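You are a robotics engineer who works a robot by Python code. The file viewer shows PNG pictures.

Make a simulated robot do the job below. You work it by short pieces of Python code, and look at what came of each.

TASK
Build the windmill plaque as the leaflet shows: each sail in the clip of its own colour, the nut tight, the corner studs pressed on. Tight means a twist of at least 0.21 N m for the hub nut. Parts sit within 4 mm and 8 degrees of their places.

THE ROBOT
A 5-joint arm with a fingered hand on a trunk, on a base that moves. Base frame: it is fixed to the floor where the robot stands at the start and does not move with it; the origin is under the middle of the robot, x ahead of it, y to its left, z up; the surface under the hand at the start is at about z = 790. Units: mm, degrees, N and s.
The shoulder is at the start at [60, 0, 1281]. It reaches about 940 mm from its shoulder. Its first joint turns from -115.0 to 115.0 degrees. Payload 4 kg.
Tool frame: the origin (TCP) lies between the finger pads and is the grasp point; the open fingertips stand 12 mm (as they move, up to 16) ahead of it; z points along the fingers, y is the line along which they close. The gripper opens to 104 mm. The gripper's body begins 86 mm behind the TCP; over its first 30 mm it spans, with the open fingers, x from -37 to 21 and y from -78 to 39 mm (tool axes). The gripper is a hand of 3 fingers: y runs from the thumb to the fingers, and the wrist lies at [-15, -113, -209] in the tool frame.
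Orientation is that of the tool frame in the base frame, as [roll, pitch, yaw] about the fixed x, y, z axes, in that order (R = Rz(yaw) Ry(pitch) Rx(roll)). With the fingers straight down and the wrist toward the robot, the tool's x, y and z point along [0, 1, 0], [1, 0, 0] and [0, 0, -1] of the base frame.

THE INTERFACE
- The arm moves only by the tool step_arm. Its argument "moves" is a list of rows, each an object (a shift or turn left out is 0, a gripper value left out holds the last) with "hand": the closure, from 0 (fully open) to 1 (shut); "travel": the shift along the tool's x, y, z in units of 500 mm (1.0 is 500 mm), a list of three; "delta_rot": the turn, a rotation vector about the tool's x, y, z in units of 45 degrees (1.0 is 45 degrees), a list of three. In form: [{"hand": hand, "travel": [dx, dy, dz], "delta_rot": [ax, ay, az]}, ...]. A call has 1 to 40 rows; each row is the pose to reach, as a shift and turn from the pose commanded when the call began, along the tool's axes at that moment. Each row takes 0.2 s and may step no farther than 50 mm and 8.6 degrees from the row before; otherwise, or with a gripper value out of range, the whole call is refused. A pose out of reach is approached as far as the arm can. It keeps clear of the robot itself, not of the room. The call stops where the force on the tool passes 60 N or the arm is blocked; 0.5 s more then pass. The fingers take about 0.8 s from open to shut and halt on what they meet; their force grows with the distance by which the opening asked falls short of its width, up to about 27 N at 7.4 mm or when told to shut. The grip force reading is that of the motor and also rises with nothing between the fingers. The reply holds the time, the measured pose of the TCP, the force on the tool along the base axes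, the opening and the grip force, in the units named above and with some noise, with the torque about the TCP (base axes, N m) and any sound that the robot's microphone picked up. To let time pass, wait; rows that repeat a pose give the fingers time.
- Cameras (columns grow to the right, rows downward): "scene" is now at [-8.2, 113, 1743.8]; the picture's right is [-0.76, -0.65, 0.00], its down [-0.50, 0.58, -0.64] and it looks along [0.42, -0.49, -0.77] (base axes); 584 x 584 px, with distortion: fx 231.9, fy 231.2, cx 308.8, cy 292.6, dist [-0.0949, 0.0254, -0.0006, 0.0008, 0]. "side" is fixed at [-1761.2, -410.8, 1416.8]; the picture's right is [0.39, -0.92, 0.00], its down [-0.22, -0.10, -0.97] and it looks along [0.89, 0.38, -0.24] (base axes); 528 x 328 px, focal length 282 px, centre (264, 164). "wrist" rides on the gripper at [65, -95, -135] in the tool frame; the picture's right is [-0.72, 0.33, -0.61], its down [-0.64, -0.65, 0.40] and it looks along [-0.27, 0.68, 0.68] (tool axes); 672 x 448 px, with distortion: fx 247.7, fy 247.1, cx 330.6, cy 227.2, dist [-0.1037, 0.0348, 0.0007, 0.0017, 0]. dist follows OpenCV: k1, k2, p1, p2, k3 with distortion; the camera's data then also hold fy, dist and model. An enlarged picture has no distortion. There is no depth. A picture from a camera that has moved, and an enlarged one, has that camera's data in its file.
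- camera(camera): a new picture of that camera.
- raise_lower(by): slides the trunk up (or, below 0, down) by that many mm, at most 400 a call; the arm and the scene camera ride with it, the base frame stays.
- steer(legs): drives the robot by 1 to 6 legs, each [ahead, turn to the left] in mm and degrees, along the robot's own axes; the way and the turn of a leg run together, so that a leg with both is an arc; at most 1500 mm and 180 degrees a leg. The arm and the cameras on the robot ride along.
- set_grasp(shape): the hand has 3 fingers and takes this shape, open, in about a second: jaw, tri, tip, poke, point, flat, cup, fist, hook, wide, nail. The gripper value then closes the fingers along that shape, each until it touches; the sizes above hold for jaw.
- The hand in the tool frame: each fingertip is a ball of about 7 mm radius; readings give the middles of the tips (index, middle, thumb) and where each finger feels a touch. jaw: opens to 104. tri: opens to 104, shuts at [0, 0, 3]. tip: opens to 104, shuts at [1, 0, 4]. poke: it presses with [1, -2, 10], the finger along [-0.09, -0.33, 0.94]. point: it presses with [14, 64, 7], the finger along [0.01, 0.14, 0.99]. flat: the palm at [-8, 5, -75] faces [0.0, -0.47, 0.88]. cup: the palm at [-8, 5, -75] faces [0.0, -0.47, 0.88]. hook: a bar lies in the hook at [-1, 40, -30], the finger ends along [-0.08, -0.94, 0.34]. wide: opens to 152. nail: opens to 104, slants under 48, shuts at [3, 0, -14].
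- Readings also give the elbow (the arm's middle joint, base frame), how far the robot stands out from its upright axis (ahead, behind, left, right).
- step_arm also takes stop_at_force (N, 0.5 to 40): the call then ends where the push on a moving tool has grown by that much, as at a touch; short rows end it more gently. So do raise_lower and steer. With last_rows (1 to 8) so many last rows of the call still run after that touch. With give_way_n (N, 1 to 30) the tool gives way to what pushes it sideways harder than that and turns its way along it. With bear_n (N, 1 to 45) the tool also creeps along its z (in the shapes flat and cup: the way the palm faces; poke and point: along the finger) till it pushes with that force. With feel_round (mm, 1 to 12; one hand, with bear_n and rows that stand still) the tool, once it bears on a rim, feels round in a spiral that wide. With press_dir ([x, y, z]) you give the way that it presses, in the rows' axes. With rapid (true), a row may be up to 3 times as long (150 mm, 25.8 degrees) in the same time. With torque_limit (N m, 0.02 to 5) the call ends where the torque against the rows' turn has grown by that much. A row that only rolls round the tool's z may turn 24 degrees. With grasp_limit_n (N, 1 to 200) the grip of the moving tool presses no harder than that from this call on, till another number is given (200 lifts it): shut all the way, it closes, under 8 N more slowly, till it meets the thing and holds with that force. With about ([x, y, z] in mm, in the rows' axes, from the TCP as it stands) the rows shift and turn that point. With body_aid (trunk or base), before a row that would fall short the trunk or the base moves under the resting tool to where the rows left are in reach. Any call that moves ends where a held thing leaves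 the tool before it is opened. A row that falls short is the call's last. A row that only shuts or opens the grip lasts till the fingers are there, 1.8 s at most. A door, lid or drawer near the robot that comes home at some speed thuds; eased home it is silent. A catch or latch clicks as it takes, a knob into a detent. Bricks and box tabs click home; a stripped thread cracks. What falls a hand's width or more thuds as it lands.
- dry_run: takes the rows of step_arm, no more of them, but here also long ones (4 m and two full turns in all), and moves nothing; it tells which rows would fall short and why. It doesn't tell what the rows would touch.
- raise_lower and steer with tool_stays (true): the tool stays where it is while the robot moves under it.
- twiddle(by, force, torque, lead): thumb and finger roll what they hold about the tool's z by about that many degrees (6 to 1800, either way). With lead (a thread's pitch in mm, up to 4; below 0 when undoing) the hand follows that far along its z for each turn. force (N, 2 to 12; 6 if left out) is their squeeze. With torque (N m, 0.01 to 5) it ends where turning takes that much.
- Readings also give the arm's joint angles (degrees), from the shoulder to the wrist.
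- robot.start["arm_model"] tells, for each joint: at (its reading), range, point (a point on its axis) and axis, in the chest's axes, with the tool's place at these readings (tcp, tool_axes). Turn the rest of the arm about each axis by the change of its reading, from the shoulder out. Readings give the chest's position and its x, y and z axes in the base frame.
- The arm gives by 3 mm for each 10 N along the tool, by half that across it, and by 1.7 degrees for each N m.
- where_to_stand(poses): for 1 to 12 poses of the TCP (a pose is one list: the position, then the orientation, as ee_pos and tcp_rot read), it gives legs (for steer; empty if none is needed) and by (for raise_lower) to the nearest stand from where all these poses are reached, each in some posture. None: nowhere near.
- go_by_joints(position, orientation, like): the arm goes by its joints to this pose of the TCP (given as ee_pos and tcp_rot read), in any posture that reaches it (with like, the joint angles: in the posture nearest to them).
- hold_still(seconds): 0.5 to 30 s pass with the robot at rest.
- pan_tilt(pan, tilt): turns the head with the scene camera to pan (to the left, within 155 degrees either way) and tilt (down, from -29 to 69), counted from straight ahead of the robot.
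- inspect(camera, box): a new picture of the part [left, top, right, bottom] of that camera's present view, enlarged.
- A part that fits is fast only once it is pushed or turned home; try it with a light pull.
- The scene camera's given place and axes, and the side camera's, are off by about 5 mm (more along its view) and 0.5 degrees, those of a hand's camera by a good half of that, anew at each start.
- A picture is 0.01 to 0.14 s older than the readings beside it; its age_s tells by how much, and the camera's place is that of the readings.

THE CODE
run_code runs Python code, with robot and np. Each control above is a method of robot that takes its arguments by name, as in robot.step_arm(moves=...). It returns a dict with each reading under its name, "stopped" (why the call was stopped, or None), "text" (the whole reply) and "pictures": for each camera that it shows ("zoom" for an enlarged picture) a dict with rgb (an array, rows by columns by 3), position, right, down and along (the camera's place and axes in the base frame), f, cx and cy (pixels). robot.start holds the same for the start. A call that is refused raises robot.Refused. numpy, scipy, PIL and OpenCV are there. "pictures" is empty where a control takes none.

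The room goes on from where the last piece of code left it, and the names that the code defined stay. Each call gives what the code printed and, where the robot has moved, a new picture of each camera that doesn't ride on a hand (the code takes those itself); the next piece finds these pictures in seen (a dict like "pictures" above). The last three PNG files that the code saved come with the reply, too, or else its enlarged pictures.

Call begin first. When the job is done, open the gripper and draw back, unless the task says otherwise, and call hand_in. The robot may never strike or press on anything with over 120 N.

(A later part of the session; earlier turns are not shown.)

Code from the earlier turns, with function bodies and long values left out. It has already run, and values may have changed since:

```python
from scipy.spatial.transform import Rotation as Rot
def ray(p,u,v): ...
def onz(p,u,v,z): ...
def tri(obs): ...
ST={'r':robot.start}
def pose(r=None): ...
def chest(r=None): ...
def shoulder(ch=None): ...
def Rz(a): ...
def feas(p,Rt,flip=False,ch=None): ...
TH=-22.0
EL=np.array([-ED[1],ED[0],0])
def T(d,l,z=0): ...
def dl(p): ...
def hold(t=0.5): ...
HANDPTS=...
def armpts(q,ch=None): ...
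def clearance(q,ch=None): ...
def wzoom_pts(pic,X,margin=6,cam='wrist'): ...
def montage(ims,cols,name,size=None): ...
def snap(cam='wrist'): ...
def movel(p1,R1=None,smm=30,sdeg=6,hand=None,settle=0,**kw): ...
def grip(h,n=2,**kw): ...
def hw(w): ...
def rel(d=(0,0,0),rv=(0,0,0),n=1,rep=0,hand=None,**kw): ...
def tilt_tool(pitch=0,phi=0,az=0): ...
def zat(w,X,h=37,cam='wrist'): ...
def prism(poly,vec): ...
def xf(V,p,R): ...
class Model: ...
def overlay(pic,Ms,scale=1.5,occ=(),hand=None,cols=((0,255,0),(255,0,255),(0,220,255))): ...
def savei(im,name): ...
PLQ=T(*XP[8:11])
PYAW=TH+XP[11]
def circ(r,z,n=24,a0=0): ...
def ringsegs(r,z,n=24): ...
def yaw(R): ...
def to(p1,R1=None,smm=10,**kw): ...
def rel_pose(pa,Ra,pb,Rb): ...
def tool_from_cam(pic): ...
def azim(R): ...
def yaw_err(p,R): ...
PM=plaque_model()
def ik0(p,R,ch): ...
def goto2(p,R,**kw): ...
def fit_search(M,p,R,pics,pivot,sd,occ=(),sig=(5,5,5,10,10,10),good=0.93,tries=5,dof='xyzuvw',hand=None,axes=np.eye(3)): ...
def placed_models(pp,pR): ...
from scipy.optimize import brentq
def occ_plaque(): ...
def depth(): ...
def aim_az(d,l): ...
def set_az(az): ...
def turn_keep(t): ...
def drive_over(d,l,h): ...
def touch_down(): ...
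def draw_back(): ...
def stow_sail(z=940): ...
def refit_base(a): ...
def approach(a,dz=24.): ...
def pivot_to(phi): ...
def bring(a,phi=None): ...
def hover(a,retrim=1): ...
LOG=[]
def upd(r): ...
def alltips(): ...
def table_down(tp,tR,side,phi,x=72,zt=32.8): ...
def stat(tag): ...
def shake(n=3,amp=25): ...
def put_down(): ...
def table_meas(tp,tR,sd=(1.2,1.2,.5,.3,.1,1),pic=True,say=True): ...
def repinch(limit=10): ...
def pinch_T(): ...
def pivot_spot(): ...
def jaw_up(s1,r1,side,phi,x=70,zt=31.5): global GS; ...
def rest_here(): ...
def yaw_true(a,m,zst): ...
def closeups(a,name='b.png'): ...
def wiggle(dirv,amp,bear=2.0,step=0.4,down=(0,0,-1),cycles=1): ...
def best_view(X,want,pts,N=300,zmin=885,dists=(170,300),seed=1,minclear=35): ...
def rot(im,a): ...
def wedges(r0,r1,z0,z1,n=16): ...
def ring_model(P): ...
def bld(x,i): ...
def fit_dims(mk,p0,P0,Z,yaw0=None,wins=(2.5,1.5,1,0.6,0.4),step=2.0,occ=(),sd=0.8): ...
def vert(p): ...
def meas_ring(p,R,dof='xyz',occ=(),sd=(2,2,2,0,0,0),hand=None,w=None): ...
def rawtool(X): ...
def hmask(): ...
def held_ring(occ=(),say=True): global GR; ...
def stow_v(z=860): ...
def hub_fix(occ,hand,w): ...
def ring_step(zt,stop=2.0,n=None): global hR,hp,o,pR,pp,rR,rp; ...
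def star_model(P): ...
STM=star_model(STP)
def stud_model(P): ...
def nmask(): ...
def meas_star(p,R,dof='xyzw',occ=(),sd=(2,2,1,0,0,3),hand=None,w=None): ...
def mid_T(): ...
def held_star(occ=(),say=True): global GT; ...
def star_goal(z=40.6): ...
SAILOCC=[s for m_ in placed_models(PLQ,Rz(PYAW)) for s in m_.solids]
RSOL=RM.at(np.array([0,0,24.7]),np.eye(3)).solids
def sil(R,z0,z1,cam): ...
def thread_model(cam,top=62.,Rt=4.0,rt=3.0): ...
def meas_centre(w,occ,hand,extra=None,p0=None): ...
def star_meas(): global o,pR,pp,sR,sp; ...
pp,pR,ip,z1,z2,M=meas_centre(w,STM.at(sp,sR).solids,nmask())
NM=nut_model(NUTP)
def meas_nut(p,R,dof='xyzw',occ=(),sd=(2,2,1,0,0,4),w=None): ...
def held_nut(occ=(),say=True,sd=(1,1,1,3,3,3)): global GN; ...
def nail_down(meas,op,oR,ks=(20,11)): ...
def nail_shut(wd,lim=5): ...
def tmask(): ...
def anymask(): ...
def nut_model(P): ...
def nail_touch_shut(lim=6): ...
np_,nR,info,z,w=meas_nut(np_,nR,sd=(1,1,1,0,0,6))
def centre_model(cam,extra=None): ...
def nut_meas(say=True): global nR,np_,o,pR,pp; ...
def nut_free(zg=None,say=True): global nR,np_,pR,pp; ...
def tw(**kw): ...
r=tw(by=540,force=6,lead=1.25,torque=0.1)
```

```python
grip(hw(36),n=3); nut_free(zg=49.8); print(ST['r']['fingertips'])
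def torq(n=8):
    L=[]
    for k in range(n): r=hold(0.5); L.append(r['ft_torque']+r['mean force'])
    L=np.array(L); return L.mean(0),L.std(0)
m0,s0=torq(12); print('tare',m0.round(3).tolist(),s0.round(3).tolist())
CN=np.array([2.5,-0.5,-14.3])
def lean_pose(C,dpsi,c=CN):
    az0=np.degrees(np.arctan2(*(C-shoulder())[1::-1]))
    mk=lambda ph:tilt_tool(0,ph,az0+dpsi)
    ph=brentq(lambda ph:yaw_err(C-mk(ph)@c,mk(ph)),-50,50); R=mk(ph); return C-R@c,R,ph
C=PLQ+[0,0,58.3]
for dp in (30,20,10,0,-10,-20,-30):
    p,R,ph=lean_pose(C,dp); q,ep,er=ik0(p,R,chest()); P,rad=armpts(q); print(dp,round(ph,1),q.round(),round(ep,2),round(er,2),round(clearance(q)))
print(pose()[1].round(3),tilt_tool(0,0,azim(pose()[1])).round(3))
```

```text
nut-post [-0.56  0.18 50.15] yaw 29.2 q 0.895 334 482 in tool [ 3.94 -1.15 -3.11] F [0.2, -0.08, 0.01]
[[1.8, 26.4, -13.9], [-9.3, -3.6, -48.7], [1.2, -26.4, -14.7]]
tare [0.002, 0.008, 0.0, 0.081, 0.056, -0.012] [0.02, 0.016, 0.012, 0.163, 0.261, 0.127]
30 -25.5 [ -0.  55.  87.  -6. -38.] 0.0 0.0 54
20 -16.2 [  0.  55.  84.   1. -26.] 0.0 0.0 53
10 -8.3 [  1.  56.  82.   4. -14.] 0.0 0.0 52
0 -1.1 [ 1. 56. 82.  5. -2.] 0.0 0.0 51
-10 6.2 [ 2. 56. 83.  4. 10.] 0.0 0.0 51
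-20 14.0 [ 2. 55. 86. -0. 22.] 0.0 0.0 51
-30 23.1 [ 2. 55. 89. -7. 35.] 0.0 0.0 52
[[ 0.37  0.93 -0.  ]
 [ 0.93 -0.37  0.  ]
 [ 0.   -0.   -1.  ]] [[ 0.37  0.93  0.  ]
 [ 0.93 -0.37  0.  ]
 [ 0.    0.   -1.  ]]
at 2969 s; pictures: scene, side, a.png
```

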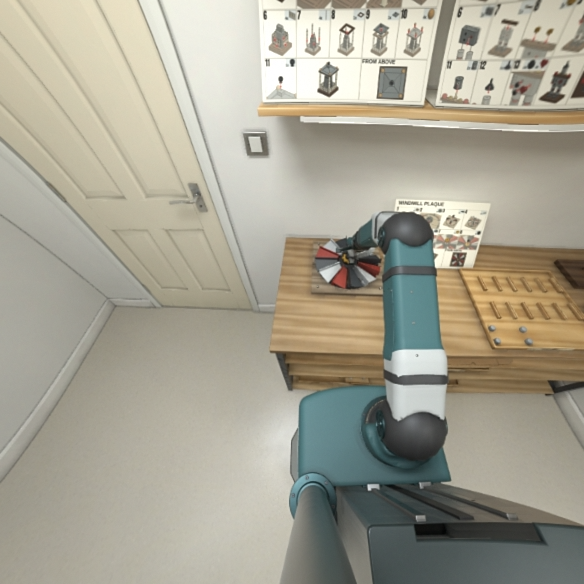

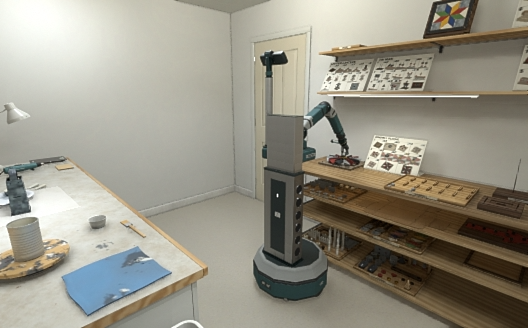

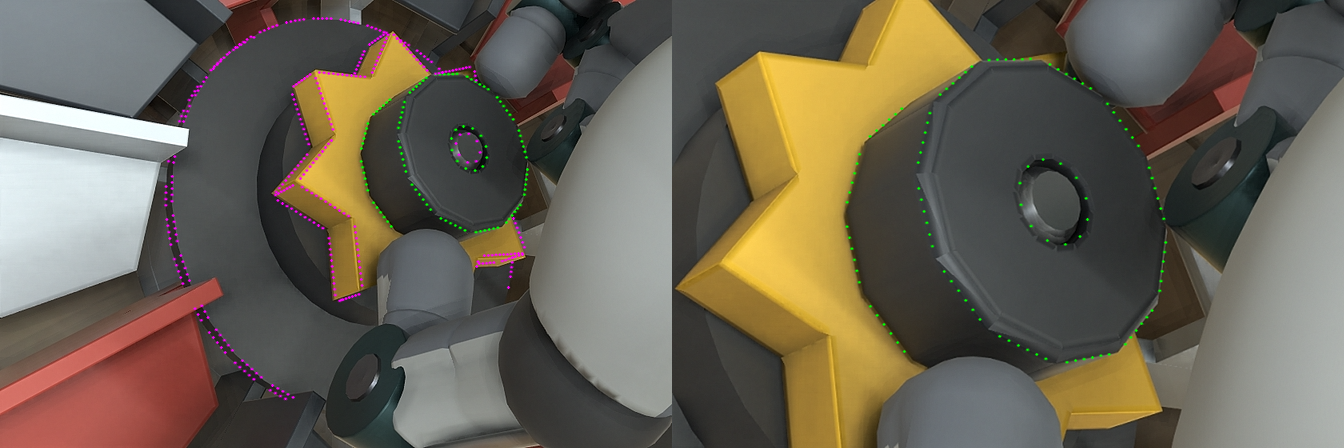

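```python
def lean_go(dp,h=8.8,tries=3):
    global PSI,CC
    for k in range(tries):
        p,R=tool_from_cam(o_w()); C=pp+[0,0,49.4+h]
        if k==0:
            p1,R1,ph=lean_pose(C,dp); d=p1-p; rv=Rot.from_matrix(R1@R.T).as_rotvec(degrees=True); n=max(3,int(np.linalg.norm(rv)/3))
            r=rel(d+[0,0,1.5],rv,n=n,stop_at_force=2.5)
        else:
            d=C-(p+R@CN); print('off',R.T@d)
            if np.linalg.norm(d)<0.8: break
            r=rel(d,n=3,stop_at_force=2.5)
        if r['stopped']: print('stopped')
    PSI=dp; CC=C; nut_free(zg=49.6)
def o_w():
    global pp,pR
    hold(); w=snap(); pp,pR,ip,z1,z2,M=meas_centre(w,NM.at(PLQ+[0,0,49.5],nR).solids,nmask()); return w
# the star has turned a little with the nut: update its place in the model
hold(); w=snap(); socc=NM.at(np_,nR).solids
sp,sR,info,z,w=meas_star(pp+[0,0,40.4],pR,dof='xyw',sd=(.5,.5,0,0,0,1.5),occ=socc,w=w); print(pR.T@(sp-pp),yaw(sR)-PYAW,info['q'])
STAR_IN=STM.at(*rel_pose(pp,pR,sp,sR))
lean_go(13,tries=4); print(ST['r'].get('touch'))
r=grip(1.0,n=4,grasp_limit_n=12); m,s=torq(3); print(ST['r']['width'],ST['r']['gripper_force'],ST['r']['fingertips'],ST['r'].get('touch'),m.round(3).tolist())
r=grip(1.0,n=4,grasp_limit_n=200); m,s=torq(3); print(ST['r']['width'],ST['r']['gripper_force'],ST['r']['fingertips'],ST['r'].get('touch'),m.round(3).tolist())
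nut_free(zg=49.6)
```

```text
[ 0.01  0.27 40.4 ] -1.5616996305449433 0.842
off [0.16 0.22 2.11]
off [ 0.36  0.17 -0.32]
nut-post [-1.02  0.39 50.55] yaw 29.2 q 0.872 405 485 in tool [ 4.93 -1.28 -7.28] F [-0.03, -0.07, 0.1]
[[5.0, 21.9, -5.8], None, None]
23.5 11.9 [[1.9, 19.2, -13.7], [-10.0, -3.1, -58.8], [2.6, -19.6, -15.3]] [[0.2, 13.9, -9.9], None, [2.5, -15.1, -13.8]] [0.023, -0.027, 0.057, -0.247, -2.83, 1.16]
22.3 26.5 [[2.8, 18.9, -13.4], [-10.0, -3.1, -58.8], [0.0, -20.0, -15.2]] [[-0.6, 14.0, -8.0], None, [-1.7, -15.0, -11.5]] [0.033, -0.033, 0.177, 0.597, 0.567, 1.41]
nut-post [-1.08  0.38 50.59] yaw 26.7 q 0.882 385 465 in tool [ 3.25 -2.03 -6.43] F [1.27, 0.53, 1.52]
at 2980 s; pictures: scene, side, a.png
```

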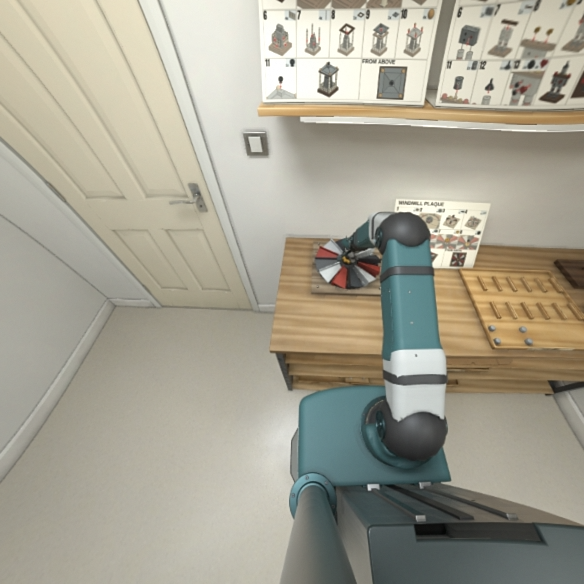

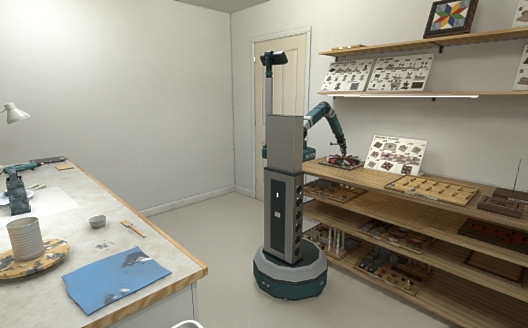

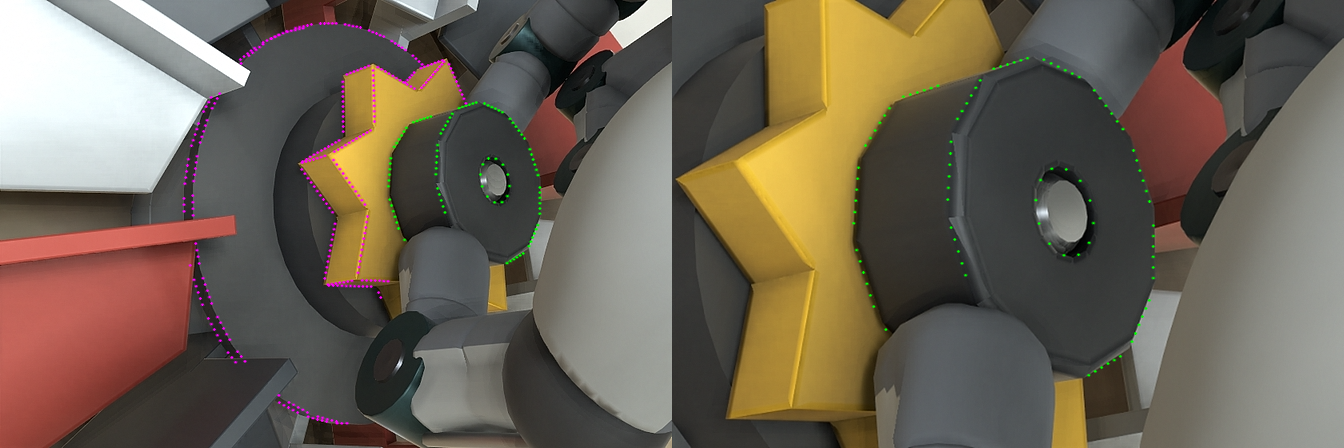

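```python
def swing(dd):
    global PSI
    p0,R0,_=lean_pose(CC,PSI); p1,R1,_=lean_pose(CC,PSI+dd); PSI+=dd
    r=rel(p1-p0,Rot.from_matrix(R1@R0.T).as_rotvec(degrees=True),n=3)
    m,s=torq(4); p,R=pose(); off=p-np_; tz=m[2]+np.cross(off/1000,m[3:])[2]
    print('psi',PSI,'tz',round(tz,3),'T',m[:3].round(3).tolist(),'F',m[3:].round(1),'gf',ST['r']['gripper_force'],ST['r']['fingertips'][0],ST['r']['fingertips'][2],r['stopped']); return tz
for k in range(6):
    tz=swing(-1.5)
    if tz>0.255: break
nut_free(zg=49.6)
```

```text
psi 11.5 tz 0.2 T [0.015, 0.0, 0.208] F [-0.8 -2.   0.7] gf 27.4 [3.0, 17.7, -12.6] [0.7, -19.7, -15.2] None
psi 10.0 tz 0.241 T [0.068, -0.02, 0.25] F [ 0.6 -5.8  0.3] gf 26.7 [3.0, 17.7, -12.6] [1.7, -21.3, -15.1] None
psi 8.5 tz 0.203 T [0.075, -0.005, 0.218] F [ 0.  -7.9  0.2] gf 26.8 [3.0, 17.7, -12.6] [1.7, -21.3, -15.1] None
psi 7.0 tz 0.214 T [0.068, 0.002, 0.23] F [-0.5 -7.5  2.1] gf 26.9 [3.0, 17.7, -12.6] [1.7, -21.3, -15.1] None
psi 5.5 tz 0.254 T [0.053, 0.048, 0.255] F [ 1.  -2.5  1.6] gf 26.6 [2.6, 18.2, -13.1] [4.7, -20.7, -14.6] None
psi 4.0 tz 0.26 T [0.005, -0.003, 0.26] F [ 0.2 -0.5  0.3] gf 26.6 [2.6, 18.2, -13.1] [4.7, -20.7, -14.6] None
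nut-post [-3.84  1.18 54.18] yaw 15.9 q 0.905 199 381 in tool [ 2.49 -2.1  -6.16] F [0.73, 1.73, 0.42]
at 2998 s; pictures: scene, side, a.png
```

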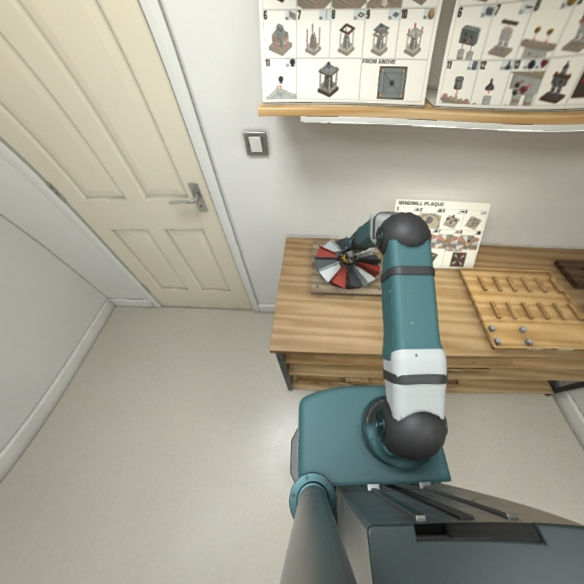

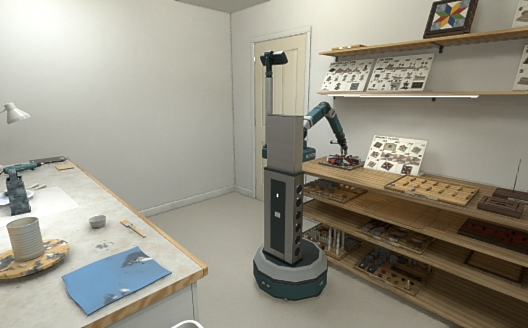

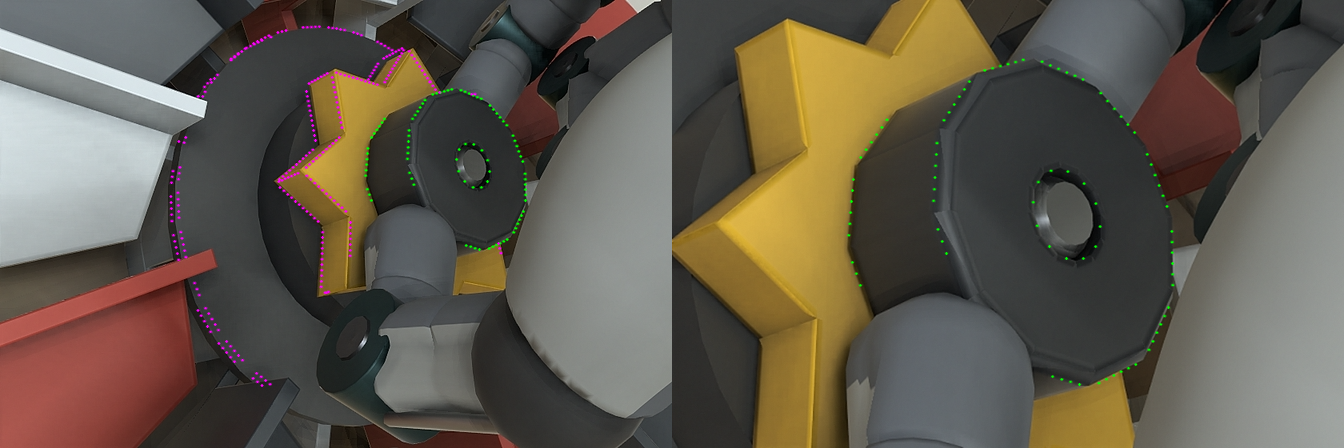

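```python
m,s=torq(8); print(m.round(3).tolist())
def plaque_now(w,occ=(),hand=None,p0=None,y0=None,sd=(2,2,1,0,0,3)):
    "plaque pose from clips and sails, free yaw"
    p0=PLQ if p0 is None else p0; R0=Rz(PYAW if y0 is None else y0); hand=nmask() if hand is None else hand
    M=Model(PM.solids,PM.segs[:-12])
    for m_ in placed_models(np.zeros(3),np.eye(3)): M=M+m_
    z=wzoom_pts(w,[p0+R0@Rz(a)@[150,0,zz] for a in range(0,360,15) for zz in (0,45)],margin=0)
    a,b,info=fit_search(M,p0,R0,[z],p0+[0,0,30],sd,occ,dof='xyzw',hand=hand,good=0.6,tries=3)
    return a,b,info,z,M
hold(); w=snap(); occ=NM.at(PLQ+[0,0,49.5],nR).solids+STM.at(PLQ+[0,0,40.4],pR).solids+[xf(s_,PLQ,np.eye(3)) for s_ in RSOL]
a,b,info,z,M=plaque_now(w,occ); print(dl(a),yaw(b)-PYAW,info)
sp,sR,info,zs_,w=meas_star(a+[0,0,40.4],b@Rz(-2),dof='xyzw',sd=(1,1,.5,0,0,2),occ=NM.at(PLQ+[0,0,49.5],nR).solids,w=w); print(dl(sp),yaw(sR)-PYAW,info['q'])
montage([overlay(z,M.at(a,b),1,occ,nmask()),overlay(zs_,STM.at(sp,sR),1,NM.at(PLQ+[0,0,49.5],nR).solids,nmask())],2,'a.png')
```

```text
[-0.017, 0.031, 0.197, 1.675, 3.576, 0.379]
[746.69 214.37 809.36] -0.08693586164691425 {'n': 1772, 'N': 1932, 'inl': 1079, 'med': 0.189, 'sd': array([0.11, 0.07, 0.1 , 0.04]), 'q': 0.558}
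[746.85 213.99 847.89] -3.965568441038279 0.957
at 3003 s; pictures: scene, side, a.png
```

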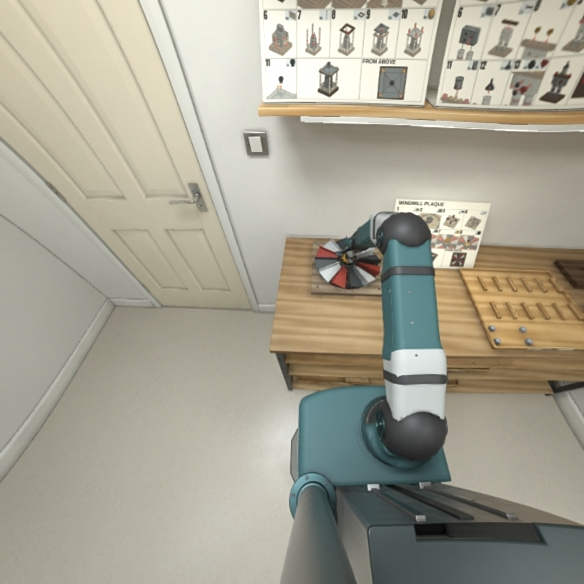

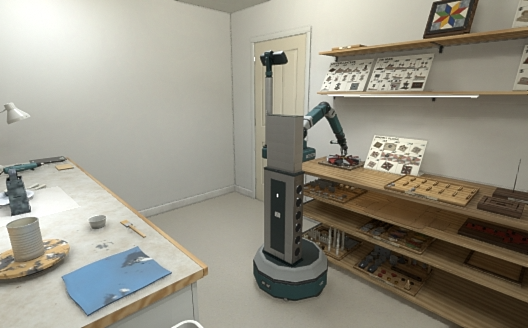

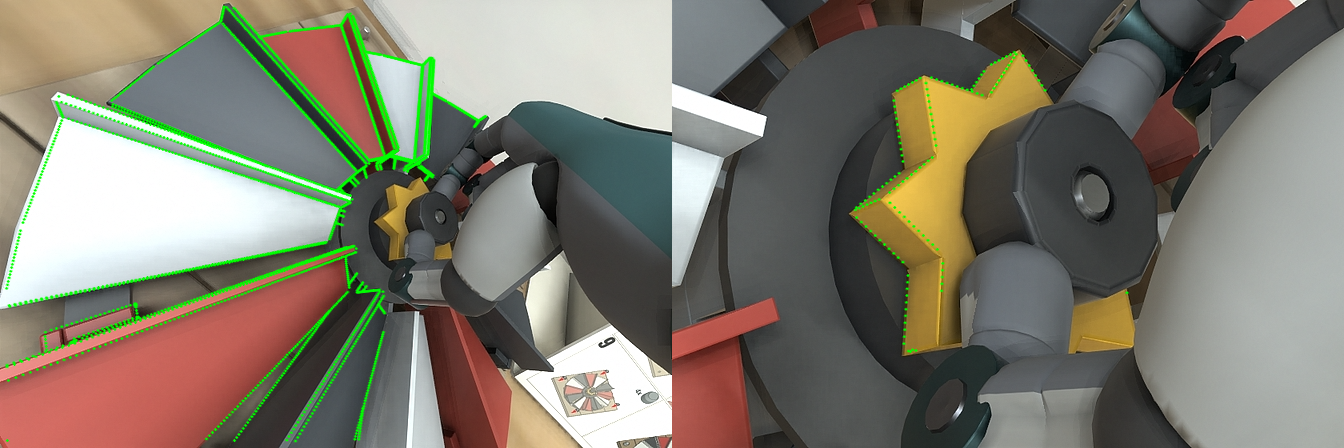

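```python
STAR_IN=STM.at(np.array([0,0,40.4]),Rz(-3.9))
def nut_yaw():
    global nR
    w=snap(); a,b,info,z,w=meas_nut(PLQ+[0,0,49.8],nR,dof='xyzw',sd=(1,1,1,0,0,2.5),w=w); nR=b; return round((yaw(b)-PYAW+15)%30-15,1),info['q'],z,a
np_=PLQ+[0,0,49.6]
print(nut_yaw()[:2])
for k in range(6):
    tz=swing(-1.5); y=nut_yaw(); print('   nut yaw',y[:2])
    if tz>0.295: break
savei(overlay(y[2],NM.at(y[3],nR),1,(),tmask()),'a.png')
```

```text
(np.float64(14.9), 0.905)
psi 2.5 tz -0.056 T [-0.06, 0.002, -0.068] F [3.6 2.6 0.5] gf 26.6 [7.1, 18.2, -12.6] [5.5, -20.2, -13.9] None
   nut yaw (np.float64(-14.2), 0.887)
psi 1.0 tz 0.049 T [-0.05, 0.028, 0.04] F [3.4 1.6 2. ] gf 27.1 [7.1, 18.2, -12.6] [3.9, -19.7, -14.7] None
   nut yaw (np.float64(14.9), 0.923)
psi -0.5 tz 0.048 T [0.005, 0.04, 0.05] F [ 1.6 -2.9  1.3] gf 27.2 [2.5, 18.4, -13.2] [5.4, -20.5, -13.3] None
   nut yaw (np.float64(9.8), 0.877)
psi -2.0 tz 0.17 T [0.032, 0.02, 0.172] F [ 2.1 -2.2  1.8] gf 26.9 [2.5, 18.4, -13.2] [4.2, -20.6, -13.5] None
   nut yaw (np.float64(10.0), 0.906)
psi -3.5 tz 0.234 T [-0.055, -0.012, 0.225] F [4.7 4.3 0.3] gf 27.3 [2.5, 18.4, -13.2] [4.1, -20.8, -14.8] None
   nut yaw (np.float64(8.9), 0.922)
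psi -5.0 tz 0.249 T [-0.085, 0.008, 0.238] F [6.  6.4 0.3] gf 27.0 [2.5, 18.4, -13.2] [3.4, -21.1, -13.8] None
   nut yaw (np.float64(8.8), 0.906)
at 3020 s; pictures: scene, side, a.png
```

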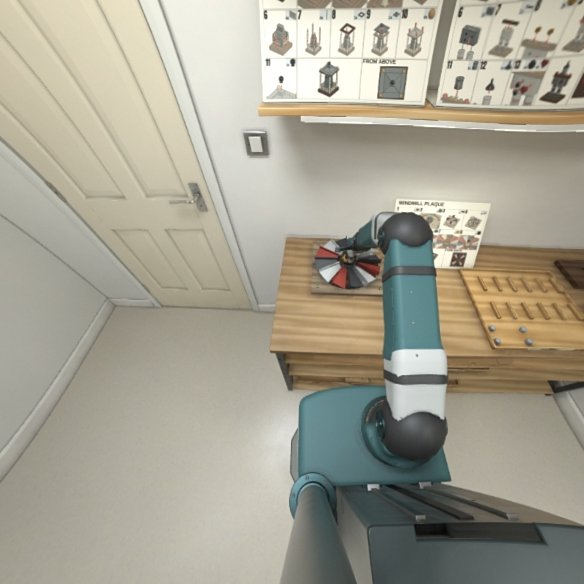

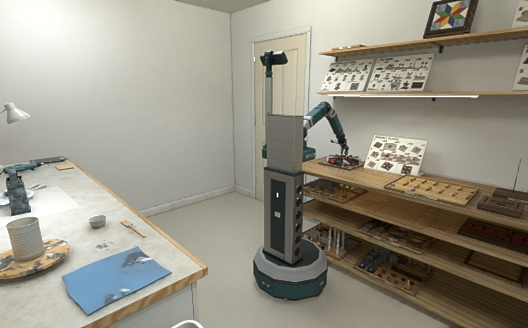

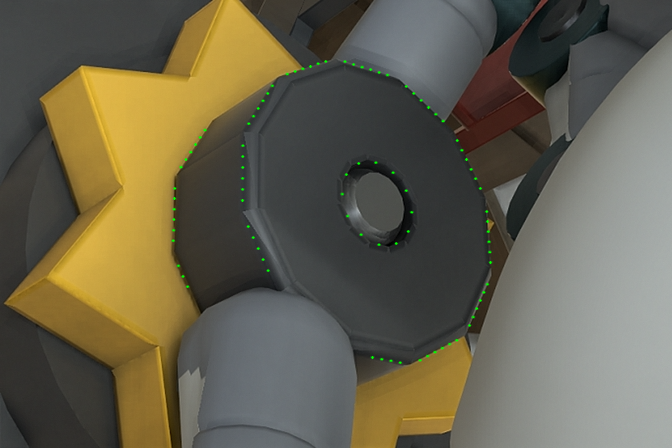

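```python
def relieve():
    F=np.array(ST['r']['mean force']); F[2]=0
    if np.linalg.norm(F)>3: rel(F*0.13); m,s=torq(3); print('   eased',m.round(2).tolist())
relieve()
for k in range(6):
    tz=swing(-1.2); y=nut_yaw(); print('   nut yaw',y[:2])
    if tz>0.295: break
    relieve()
savei(overlay(y[2],NM.at(y[3],nR),1,(),tmask()),'a.png')
```

```text
eased [-0.07, 0.0, 0.14, 3.03, 4.92, 0.87]
psi -6.2 tz 0.156 T [-0.068, 0.005, 0.15] F [4.2 3.5 2.3] gf 27.2 [2.5, 18.4, -13.2] [3.4, -21.5, -13.3] None
   nut yaw (np.float64(8.5), 0.892)
   eased [-0.07, -0.01, 0.14, 2.23, 4.31, 2.48]
psi -7.4 tz 0.165 T [-0.07, -0.018, 0.155] F [2.2 3.8 0.8] gf 27.0 [2.5, 18.4, -13.2] [1.8, -20.3, -14.2] None
   nut yaw (np.float64(8.2), 0.922)
   eased [-0.08, -0.02, 0.14, 2.37, 4.24, 0.92]
psi -8.6 tz 0.189 T [-0.078, -0.032, 0.178] F [-0.2  4.5  1.5] gf 27.6 [2.5, 18.4, -13.2] [1.7, -21.4, -14.2] None
   nut yaw (np.float64(7.3), 0.908)
   eased [-0.09, -0.03, 0.17, 0.84, 1.67, 0.7]
psi -9.799999999999999 tz 0.174 T [0.002, -0.03, 0.18] F [-1.7 -3.8 -0. ] gf 26.7 [2.5, 18.4, -13.2] [1.6, -20.8, -14.4] None
   nut yaw (np.float64(7.2), 0.889)
   eased [0.0, -0.01, 0.19, -1.59, -3.03, 0.09]
psi -10.999999999999998 tz 0.354 T [0.008, -0.088, 0.355] F [-0.9 -2.   1.5] gf 26.9 [4.2, 18.0, -12.8] [1.6, -19.9, -14.6] None
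   nut yaw (np.float64(4.8), 0.895)
at 3045 s; pictures: scene, side, a.png
```

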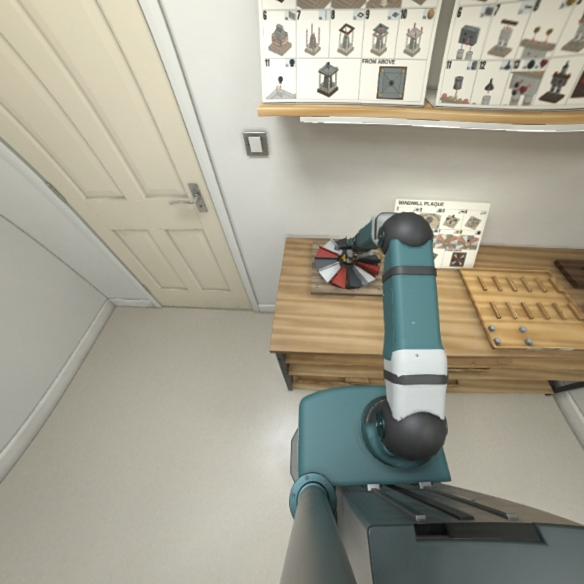

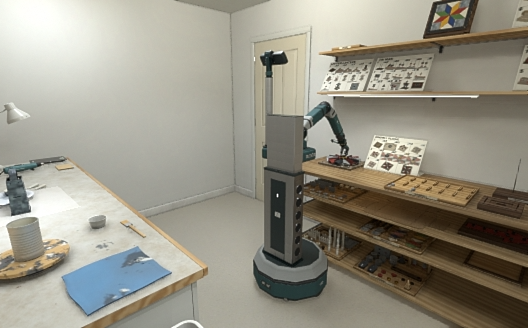

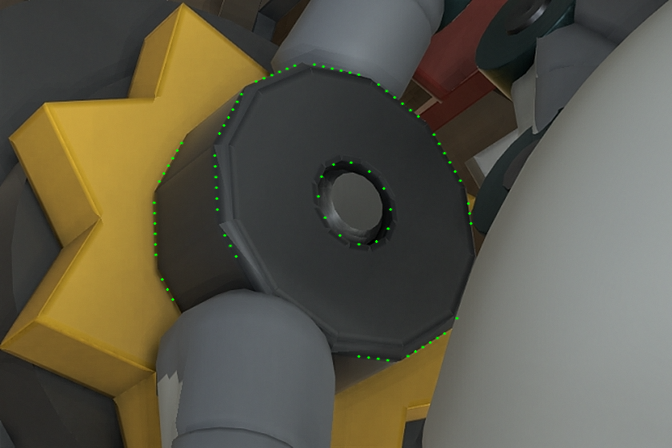

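```python
m,s=torq(3); print(m.round(3).tolist(), nut_yaw()[:2])
grip(hw(38),n=3,grasp_limit_n=6); hold(); print(ST['r']['mean force'],ST['r']['ft_torque'],ST['r'].get('touch'),nut_yaw()[:2])
r=rel((0,0,50),n=8,stop_at_force=3); print(r['stopped']); p=pose()[0]; to(p,vert(p)); hold(); w=snap()
occ=NM.at(PLQ+[0,0,49.5],nR).solids+STM.at(PLQ+[0,0,40.4],pR).solids+[xf(s_,PLQ,np.eye(3)) for s_ in RSOL]
a,b,info,z,M=plaque_now(w,occ); print('plaque',dl(a),yaw(b)-PYAW,info)
sp,sR,info,zs_,w=meas_star(a+[0,0,40.4],b@Rz(-3),dof='xyzw',sd=(1,1,.5,0,0,2),occ=NM.at(PLQ+[0,0,49.5],nR).solids,w=w); print('star',dl(sp),yaw(sR)-yaw(b),info['q'])
print(nut_yaw()[:2]); print([l for l in LOG if l[6]])
montage([overlay(z,M.at(a,b),1,occ,nmask()),zs_['rgb']],2,'a.png')
```

```text
[0.01, -0.12, 0.35, -1.577, -4.86, 1.46] (np.float64(4.7), 0.862)
[0.19, -0.03, -0.03] [-0.01, 0.01, -0.01] None (np.float64(5.7), 0.826)
None
plaque [746.59 214.6  810.34] -0.37145910965614704 {'n': 2703, 'N': 2781, 'inl': 1257, 'med': 0.271, 'sd': array([0.07, 0.07, 0.12, 0.03]), 'q': 0.452}
star [746.3  214.68 849.99] -3.676741333178743 0.901
(np.float64(4.8), 0.932)
[]
at 3053 s; pictures: scene, side, a.png
```

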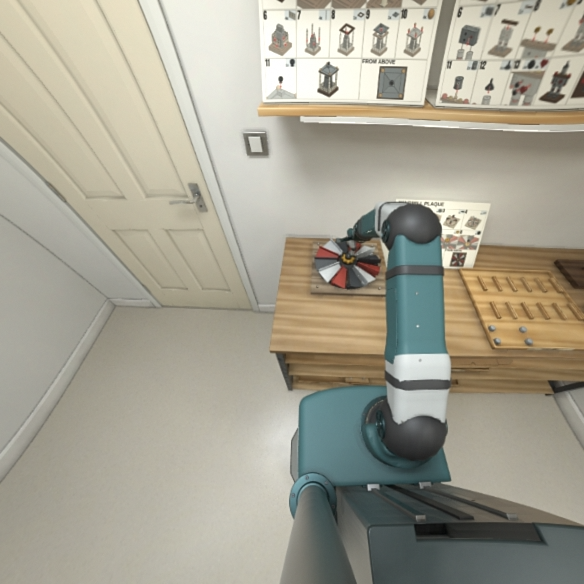

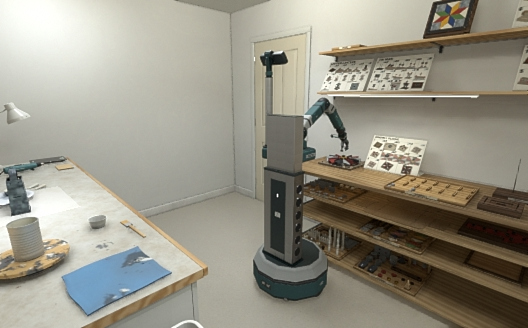

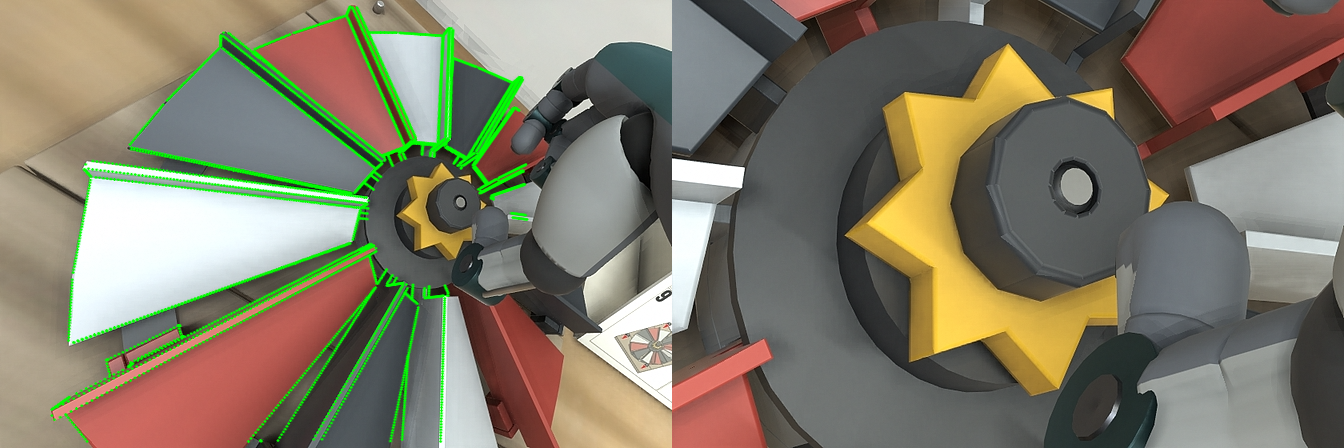

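```python
print(len(LOG),LOG[0][0])
PINS={k:np.array([sx*135.,sy*135.,0]) for k,(sx,sy) in dict(FL=(1,1),FR=(1,-1),NL=(-1,1),NR=(-1,-1)).items()}
def pinw(k,pp=None,pR=None): return (PLQ if pp is None else pp)+(Rz(PYAW) if pR is None else pR)@PINS[k]
PV=[]
for key,dz,ph in (('NR',75,0),('NR',95,-25),('NL',75,0)):
    draw=pose()[0]
    if draw[2]<900: movel([draw[0],draw[1],905],smm=15)
    p=pinw(key)+[0,0,95]; goto2(p,tilt_tool(0,ph,TH),minclear=15); p=pinw(key)+[0,0,dz]; to(p,feas(p,tilt_tool(0,ph,TH)),smm=12); hold(); w=snap()
    PV.append((key,w,zat(w,pinw(key)+[0,0,4],h=14),zat(w,pinw(key),h=60)))
montage([v[2]['rgb'] for v in PV]+[PV[0][3]['rgb']],2,'a.png')
```

```text
1194 1227.8
at 3064 s; pictures: scene, side, a.png
```

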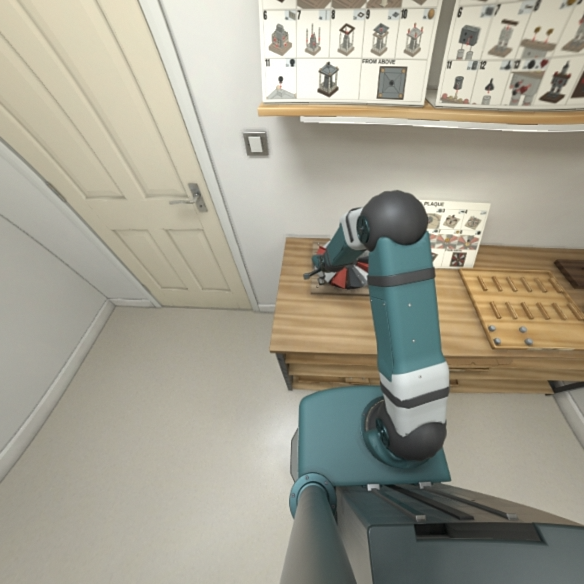

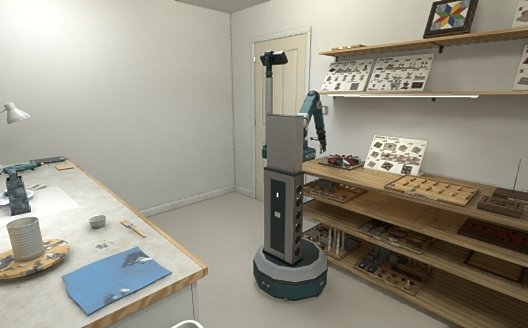

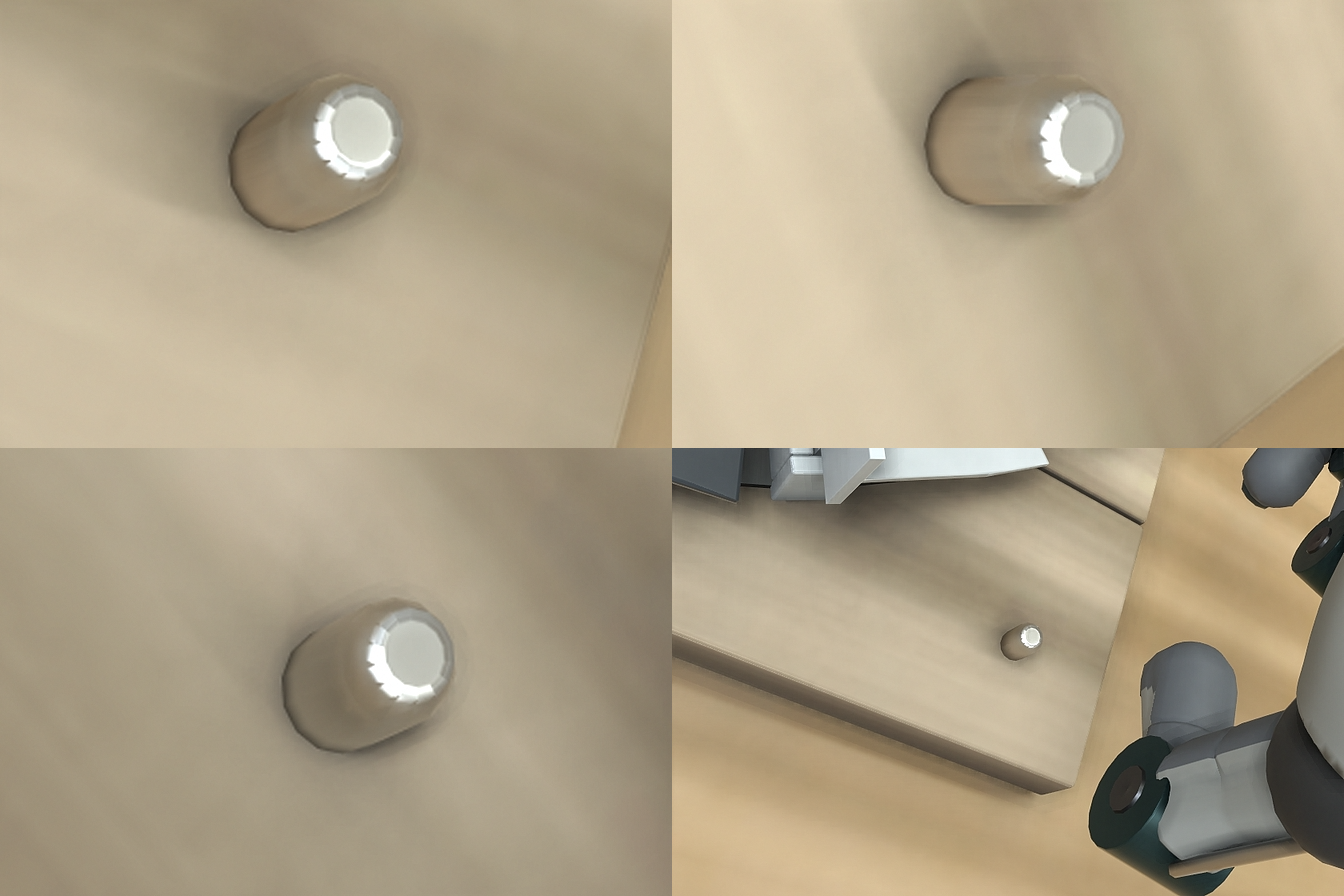

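```python
Z=[PV[0][2],PV[1][2]]
Xt,e=tri([(Z[0],363,129),(Z[1],416,138)]); print('top',Rz(PYAW).T@(Xt-PLQ),e)
for z_,u in ((PV[0][2],(363,129)),(PV[1][2],(416,138)),(PV[2][2],(415,206))): print(Rz(PYAW).T@(onz(z_,*u,PLQ[2]+9)-PLQ))
def pin_model(P):
    R,H,rt=P
    return Model([prism(circ(R-0.1,0,12),[0,0,H-3]),np.vstack([circ(R-0.1,H-3,12),circ(rt,H,12)])],ringsegs(R,0,10)+ringsegs(rt,H,6))
x,ims=fit_dims(pin_model,np.r_[Xt[:2],PLQ[2]],[4,9,2.2],Z,step=0.25,wins=(1.0,0.6,0.4),sd=1.0); print(Rz(PYAW).T@(x[:3]-PLQ))
z=PV[0][3]
for u in ((0,186),(366,333),(400,338),(490,0),(440,175)): print(u,Rz(PYAW).T@(onz(z,*u,PLQ[2])-PLQ))
montage(ims+[PV[2][3]['rgb'],PV[1][3]['rgb']],2,'a.png')
```

```text
top [-132.49 -131.09   11.29] [0.5, 0.5]
[-131.43 -132.53    9.  ]
[-130.94 -131.46    9.  ]
[-132.52  133.26    9.  ]
[612.35  85.04 812.34] 22.0 [4.1  9.   2.97] {'n': 101, 'N': 101, 'inl': 99, 'med': 0.043} [-0.  -1.  -0.   0.   0.1  0. ]
[-133.23 -130.32    2.08]
(0, 186) [-159.71  -60.47    0.  ]
(366, 333) [-161.02 -149.4     0.  ]
(400, 338) [-159.24 -158.84    0.  ]
(490, 0) [ -50.39 -158.41    0.  ]
(440, 175) [-114.32 -157.62    0.  ]
at 3064 s; pictures: a.png
```

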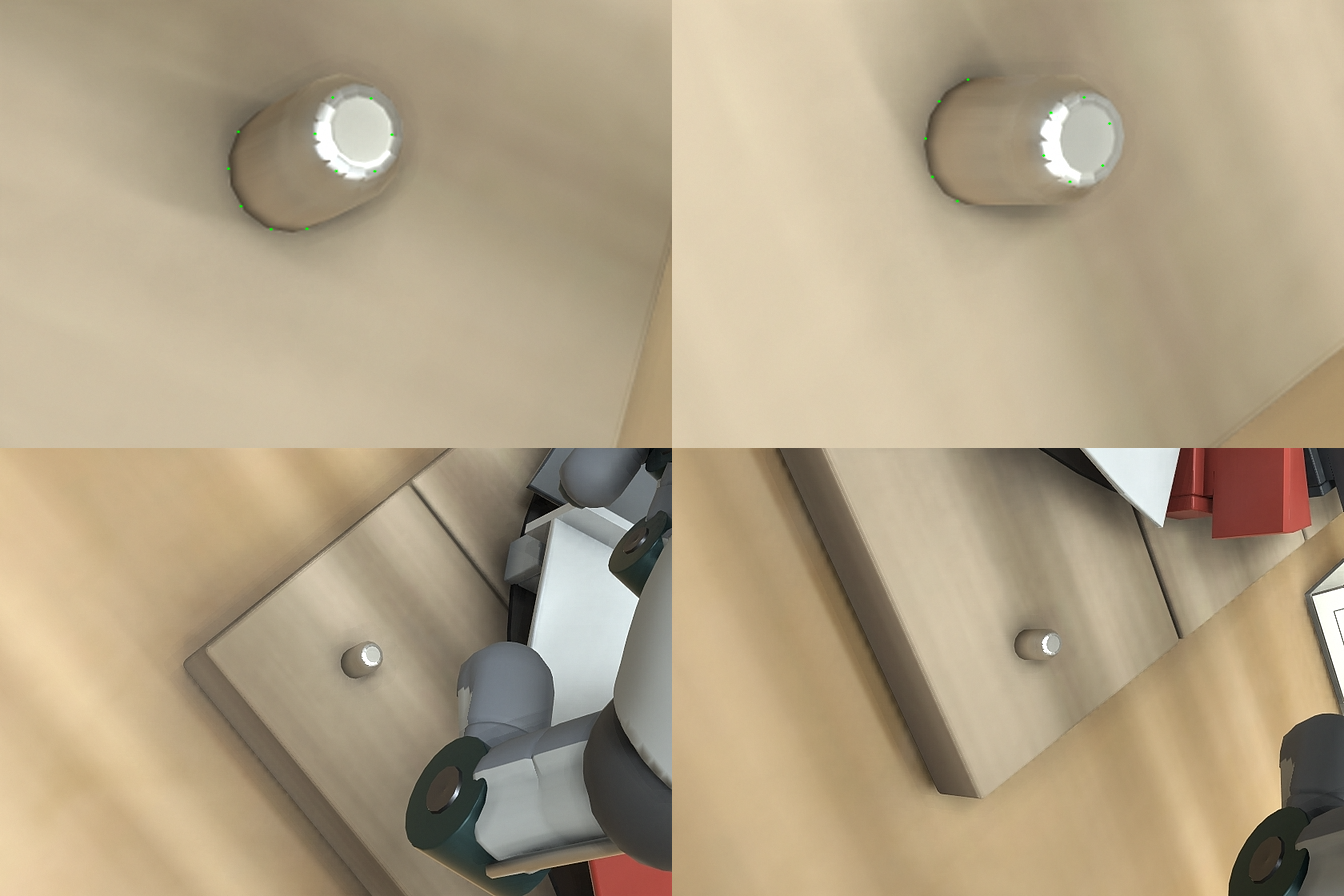

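```python
PINS={k:v*132/135 for k,v in PINS.items()}
p=pose()[0]; movel([p[0],p[1],930],smm=15)
FV=[]
for p,R in ((T(770,230,960),tilt_tool(0,0,TH)),(T(770,110,960),tilt_tool(0,15,TH))):
    goto2(p,R,minclear=15); hold(); w=snap(); FV.append(w)
montage([FV[0]['rgb'],FV[1]['rgb']],1,'a.png',size=(1008,672))
```

```text
at 3069 s; pictures: scene, side, a.png
```

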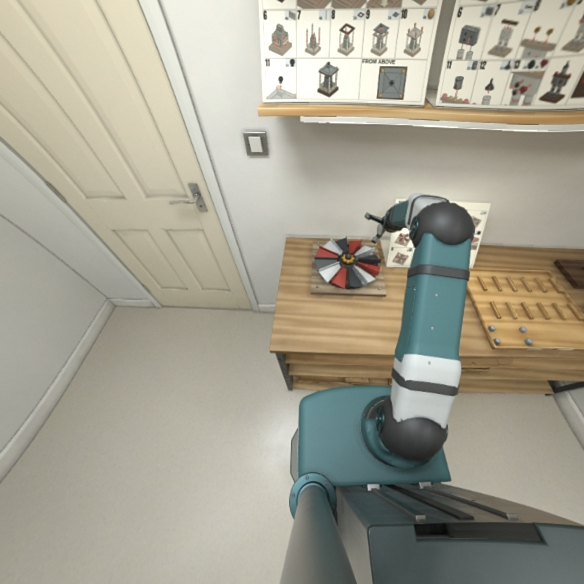

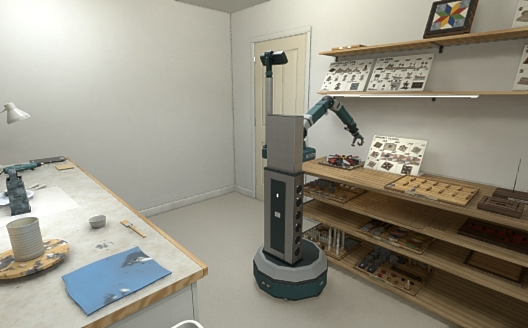

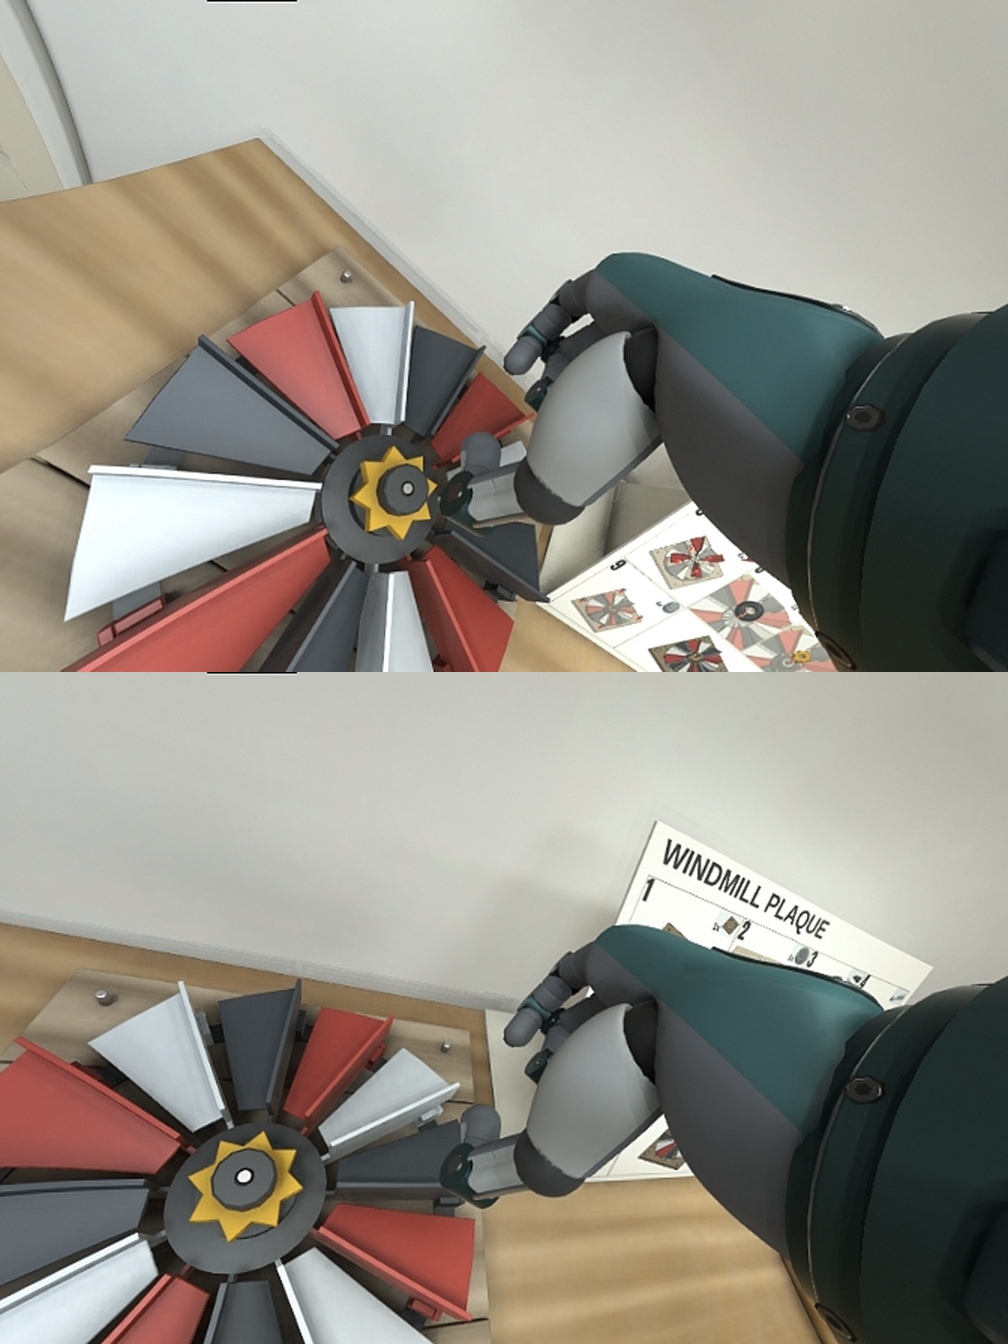

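```python
k=1/1.5
for nm,w,u,zq in (('back',FV[0],(258,139),790),('back',FV[0],(420,292),790),('back',FV[1],(0,251),790),('back',FV[1],(300,305),790),('card rear-left',FV[1],(486,338),790),('card left',FV[1],(492,420),790),('card front-left',FV[0],(533,596),790),('pinFL',FV[0],(348,275),819),('pinFL',FV[1],(102,324),819),('pinFR',FV[1],(446,374),819)):
    print(nm,dl(onz(w,u[0]*k,u[1]*k,zq)))
print(dl(pinw('FL')),dl(pinw('FR')))
o_,d_=ray(FV[1],656*k,149*k); print('top-left corner on l=22:',dl(o_+d_*(22-o_@EL)/(d_@EL)))
print(HANDPTS.round())
savei(zat(FV[1],pinw('FR'),h=45)['rgb'],'a.png')
```

```text
back [952.52 510.86 790.  ]
back [950.64 287.77 790.  ]
back [952.26 440.2  790.  ]
back [949.99 223.11 790.  ]
card rear-left [948.77  23.03 790.  ]
card left [846.1   26.44 790.  ]
card front-left [761.23  25.54 790.  ]
pinFL [879.74 344.14 819.  ]
pinFL [878.63 344.64 819.  ]
pinFR [875.34  83.06 819.  ]
[880.55 344.32 810.26] [877.54  80.34 810.26]
top-left corner on l=22: [ 912.73   22.   1052.44]
[[   0.    0. -110.   45.]
 [  -8.  -45. -110.   45.]
 [ -10.  -60. -160.   45.]
 [  65.  -95. -135.   25.]
 [   0.   45.  -50.   25.]
 [   0.  -50.  -50.   22.]
 [   0.   59.    3.   10.]
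 [   0.  -60.    2.   10.]]
at 3069 s; pictures: a.png
```

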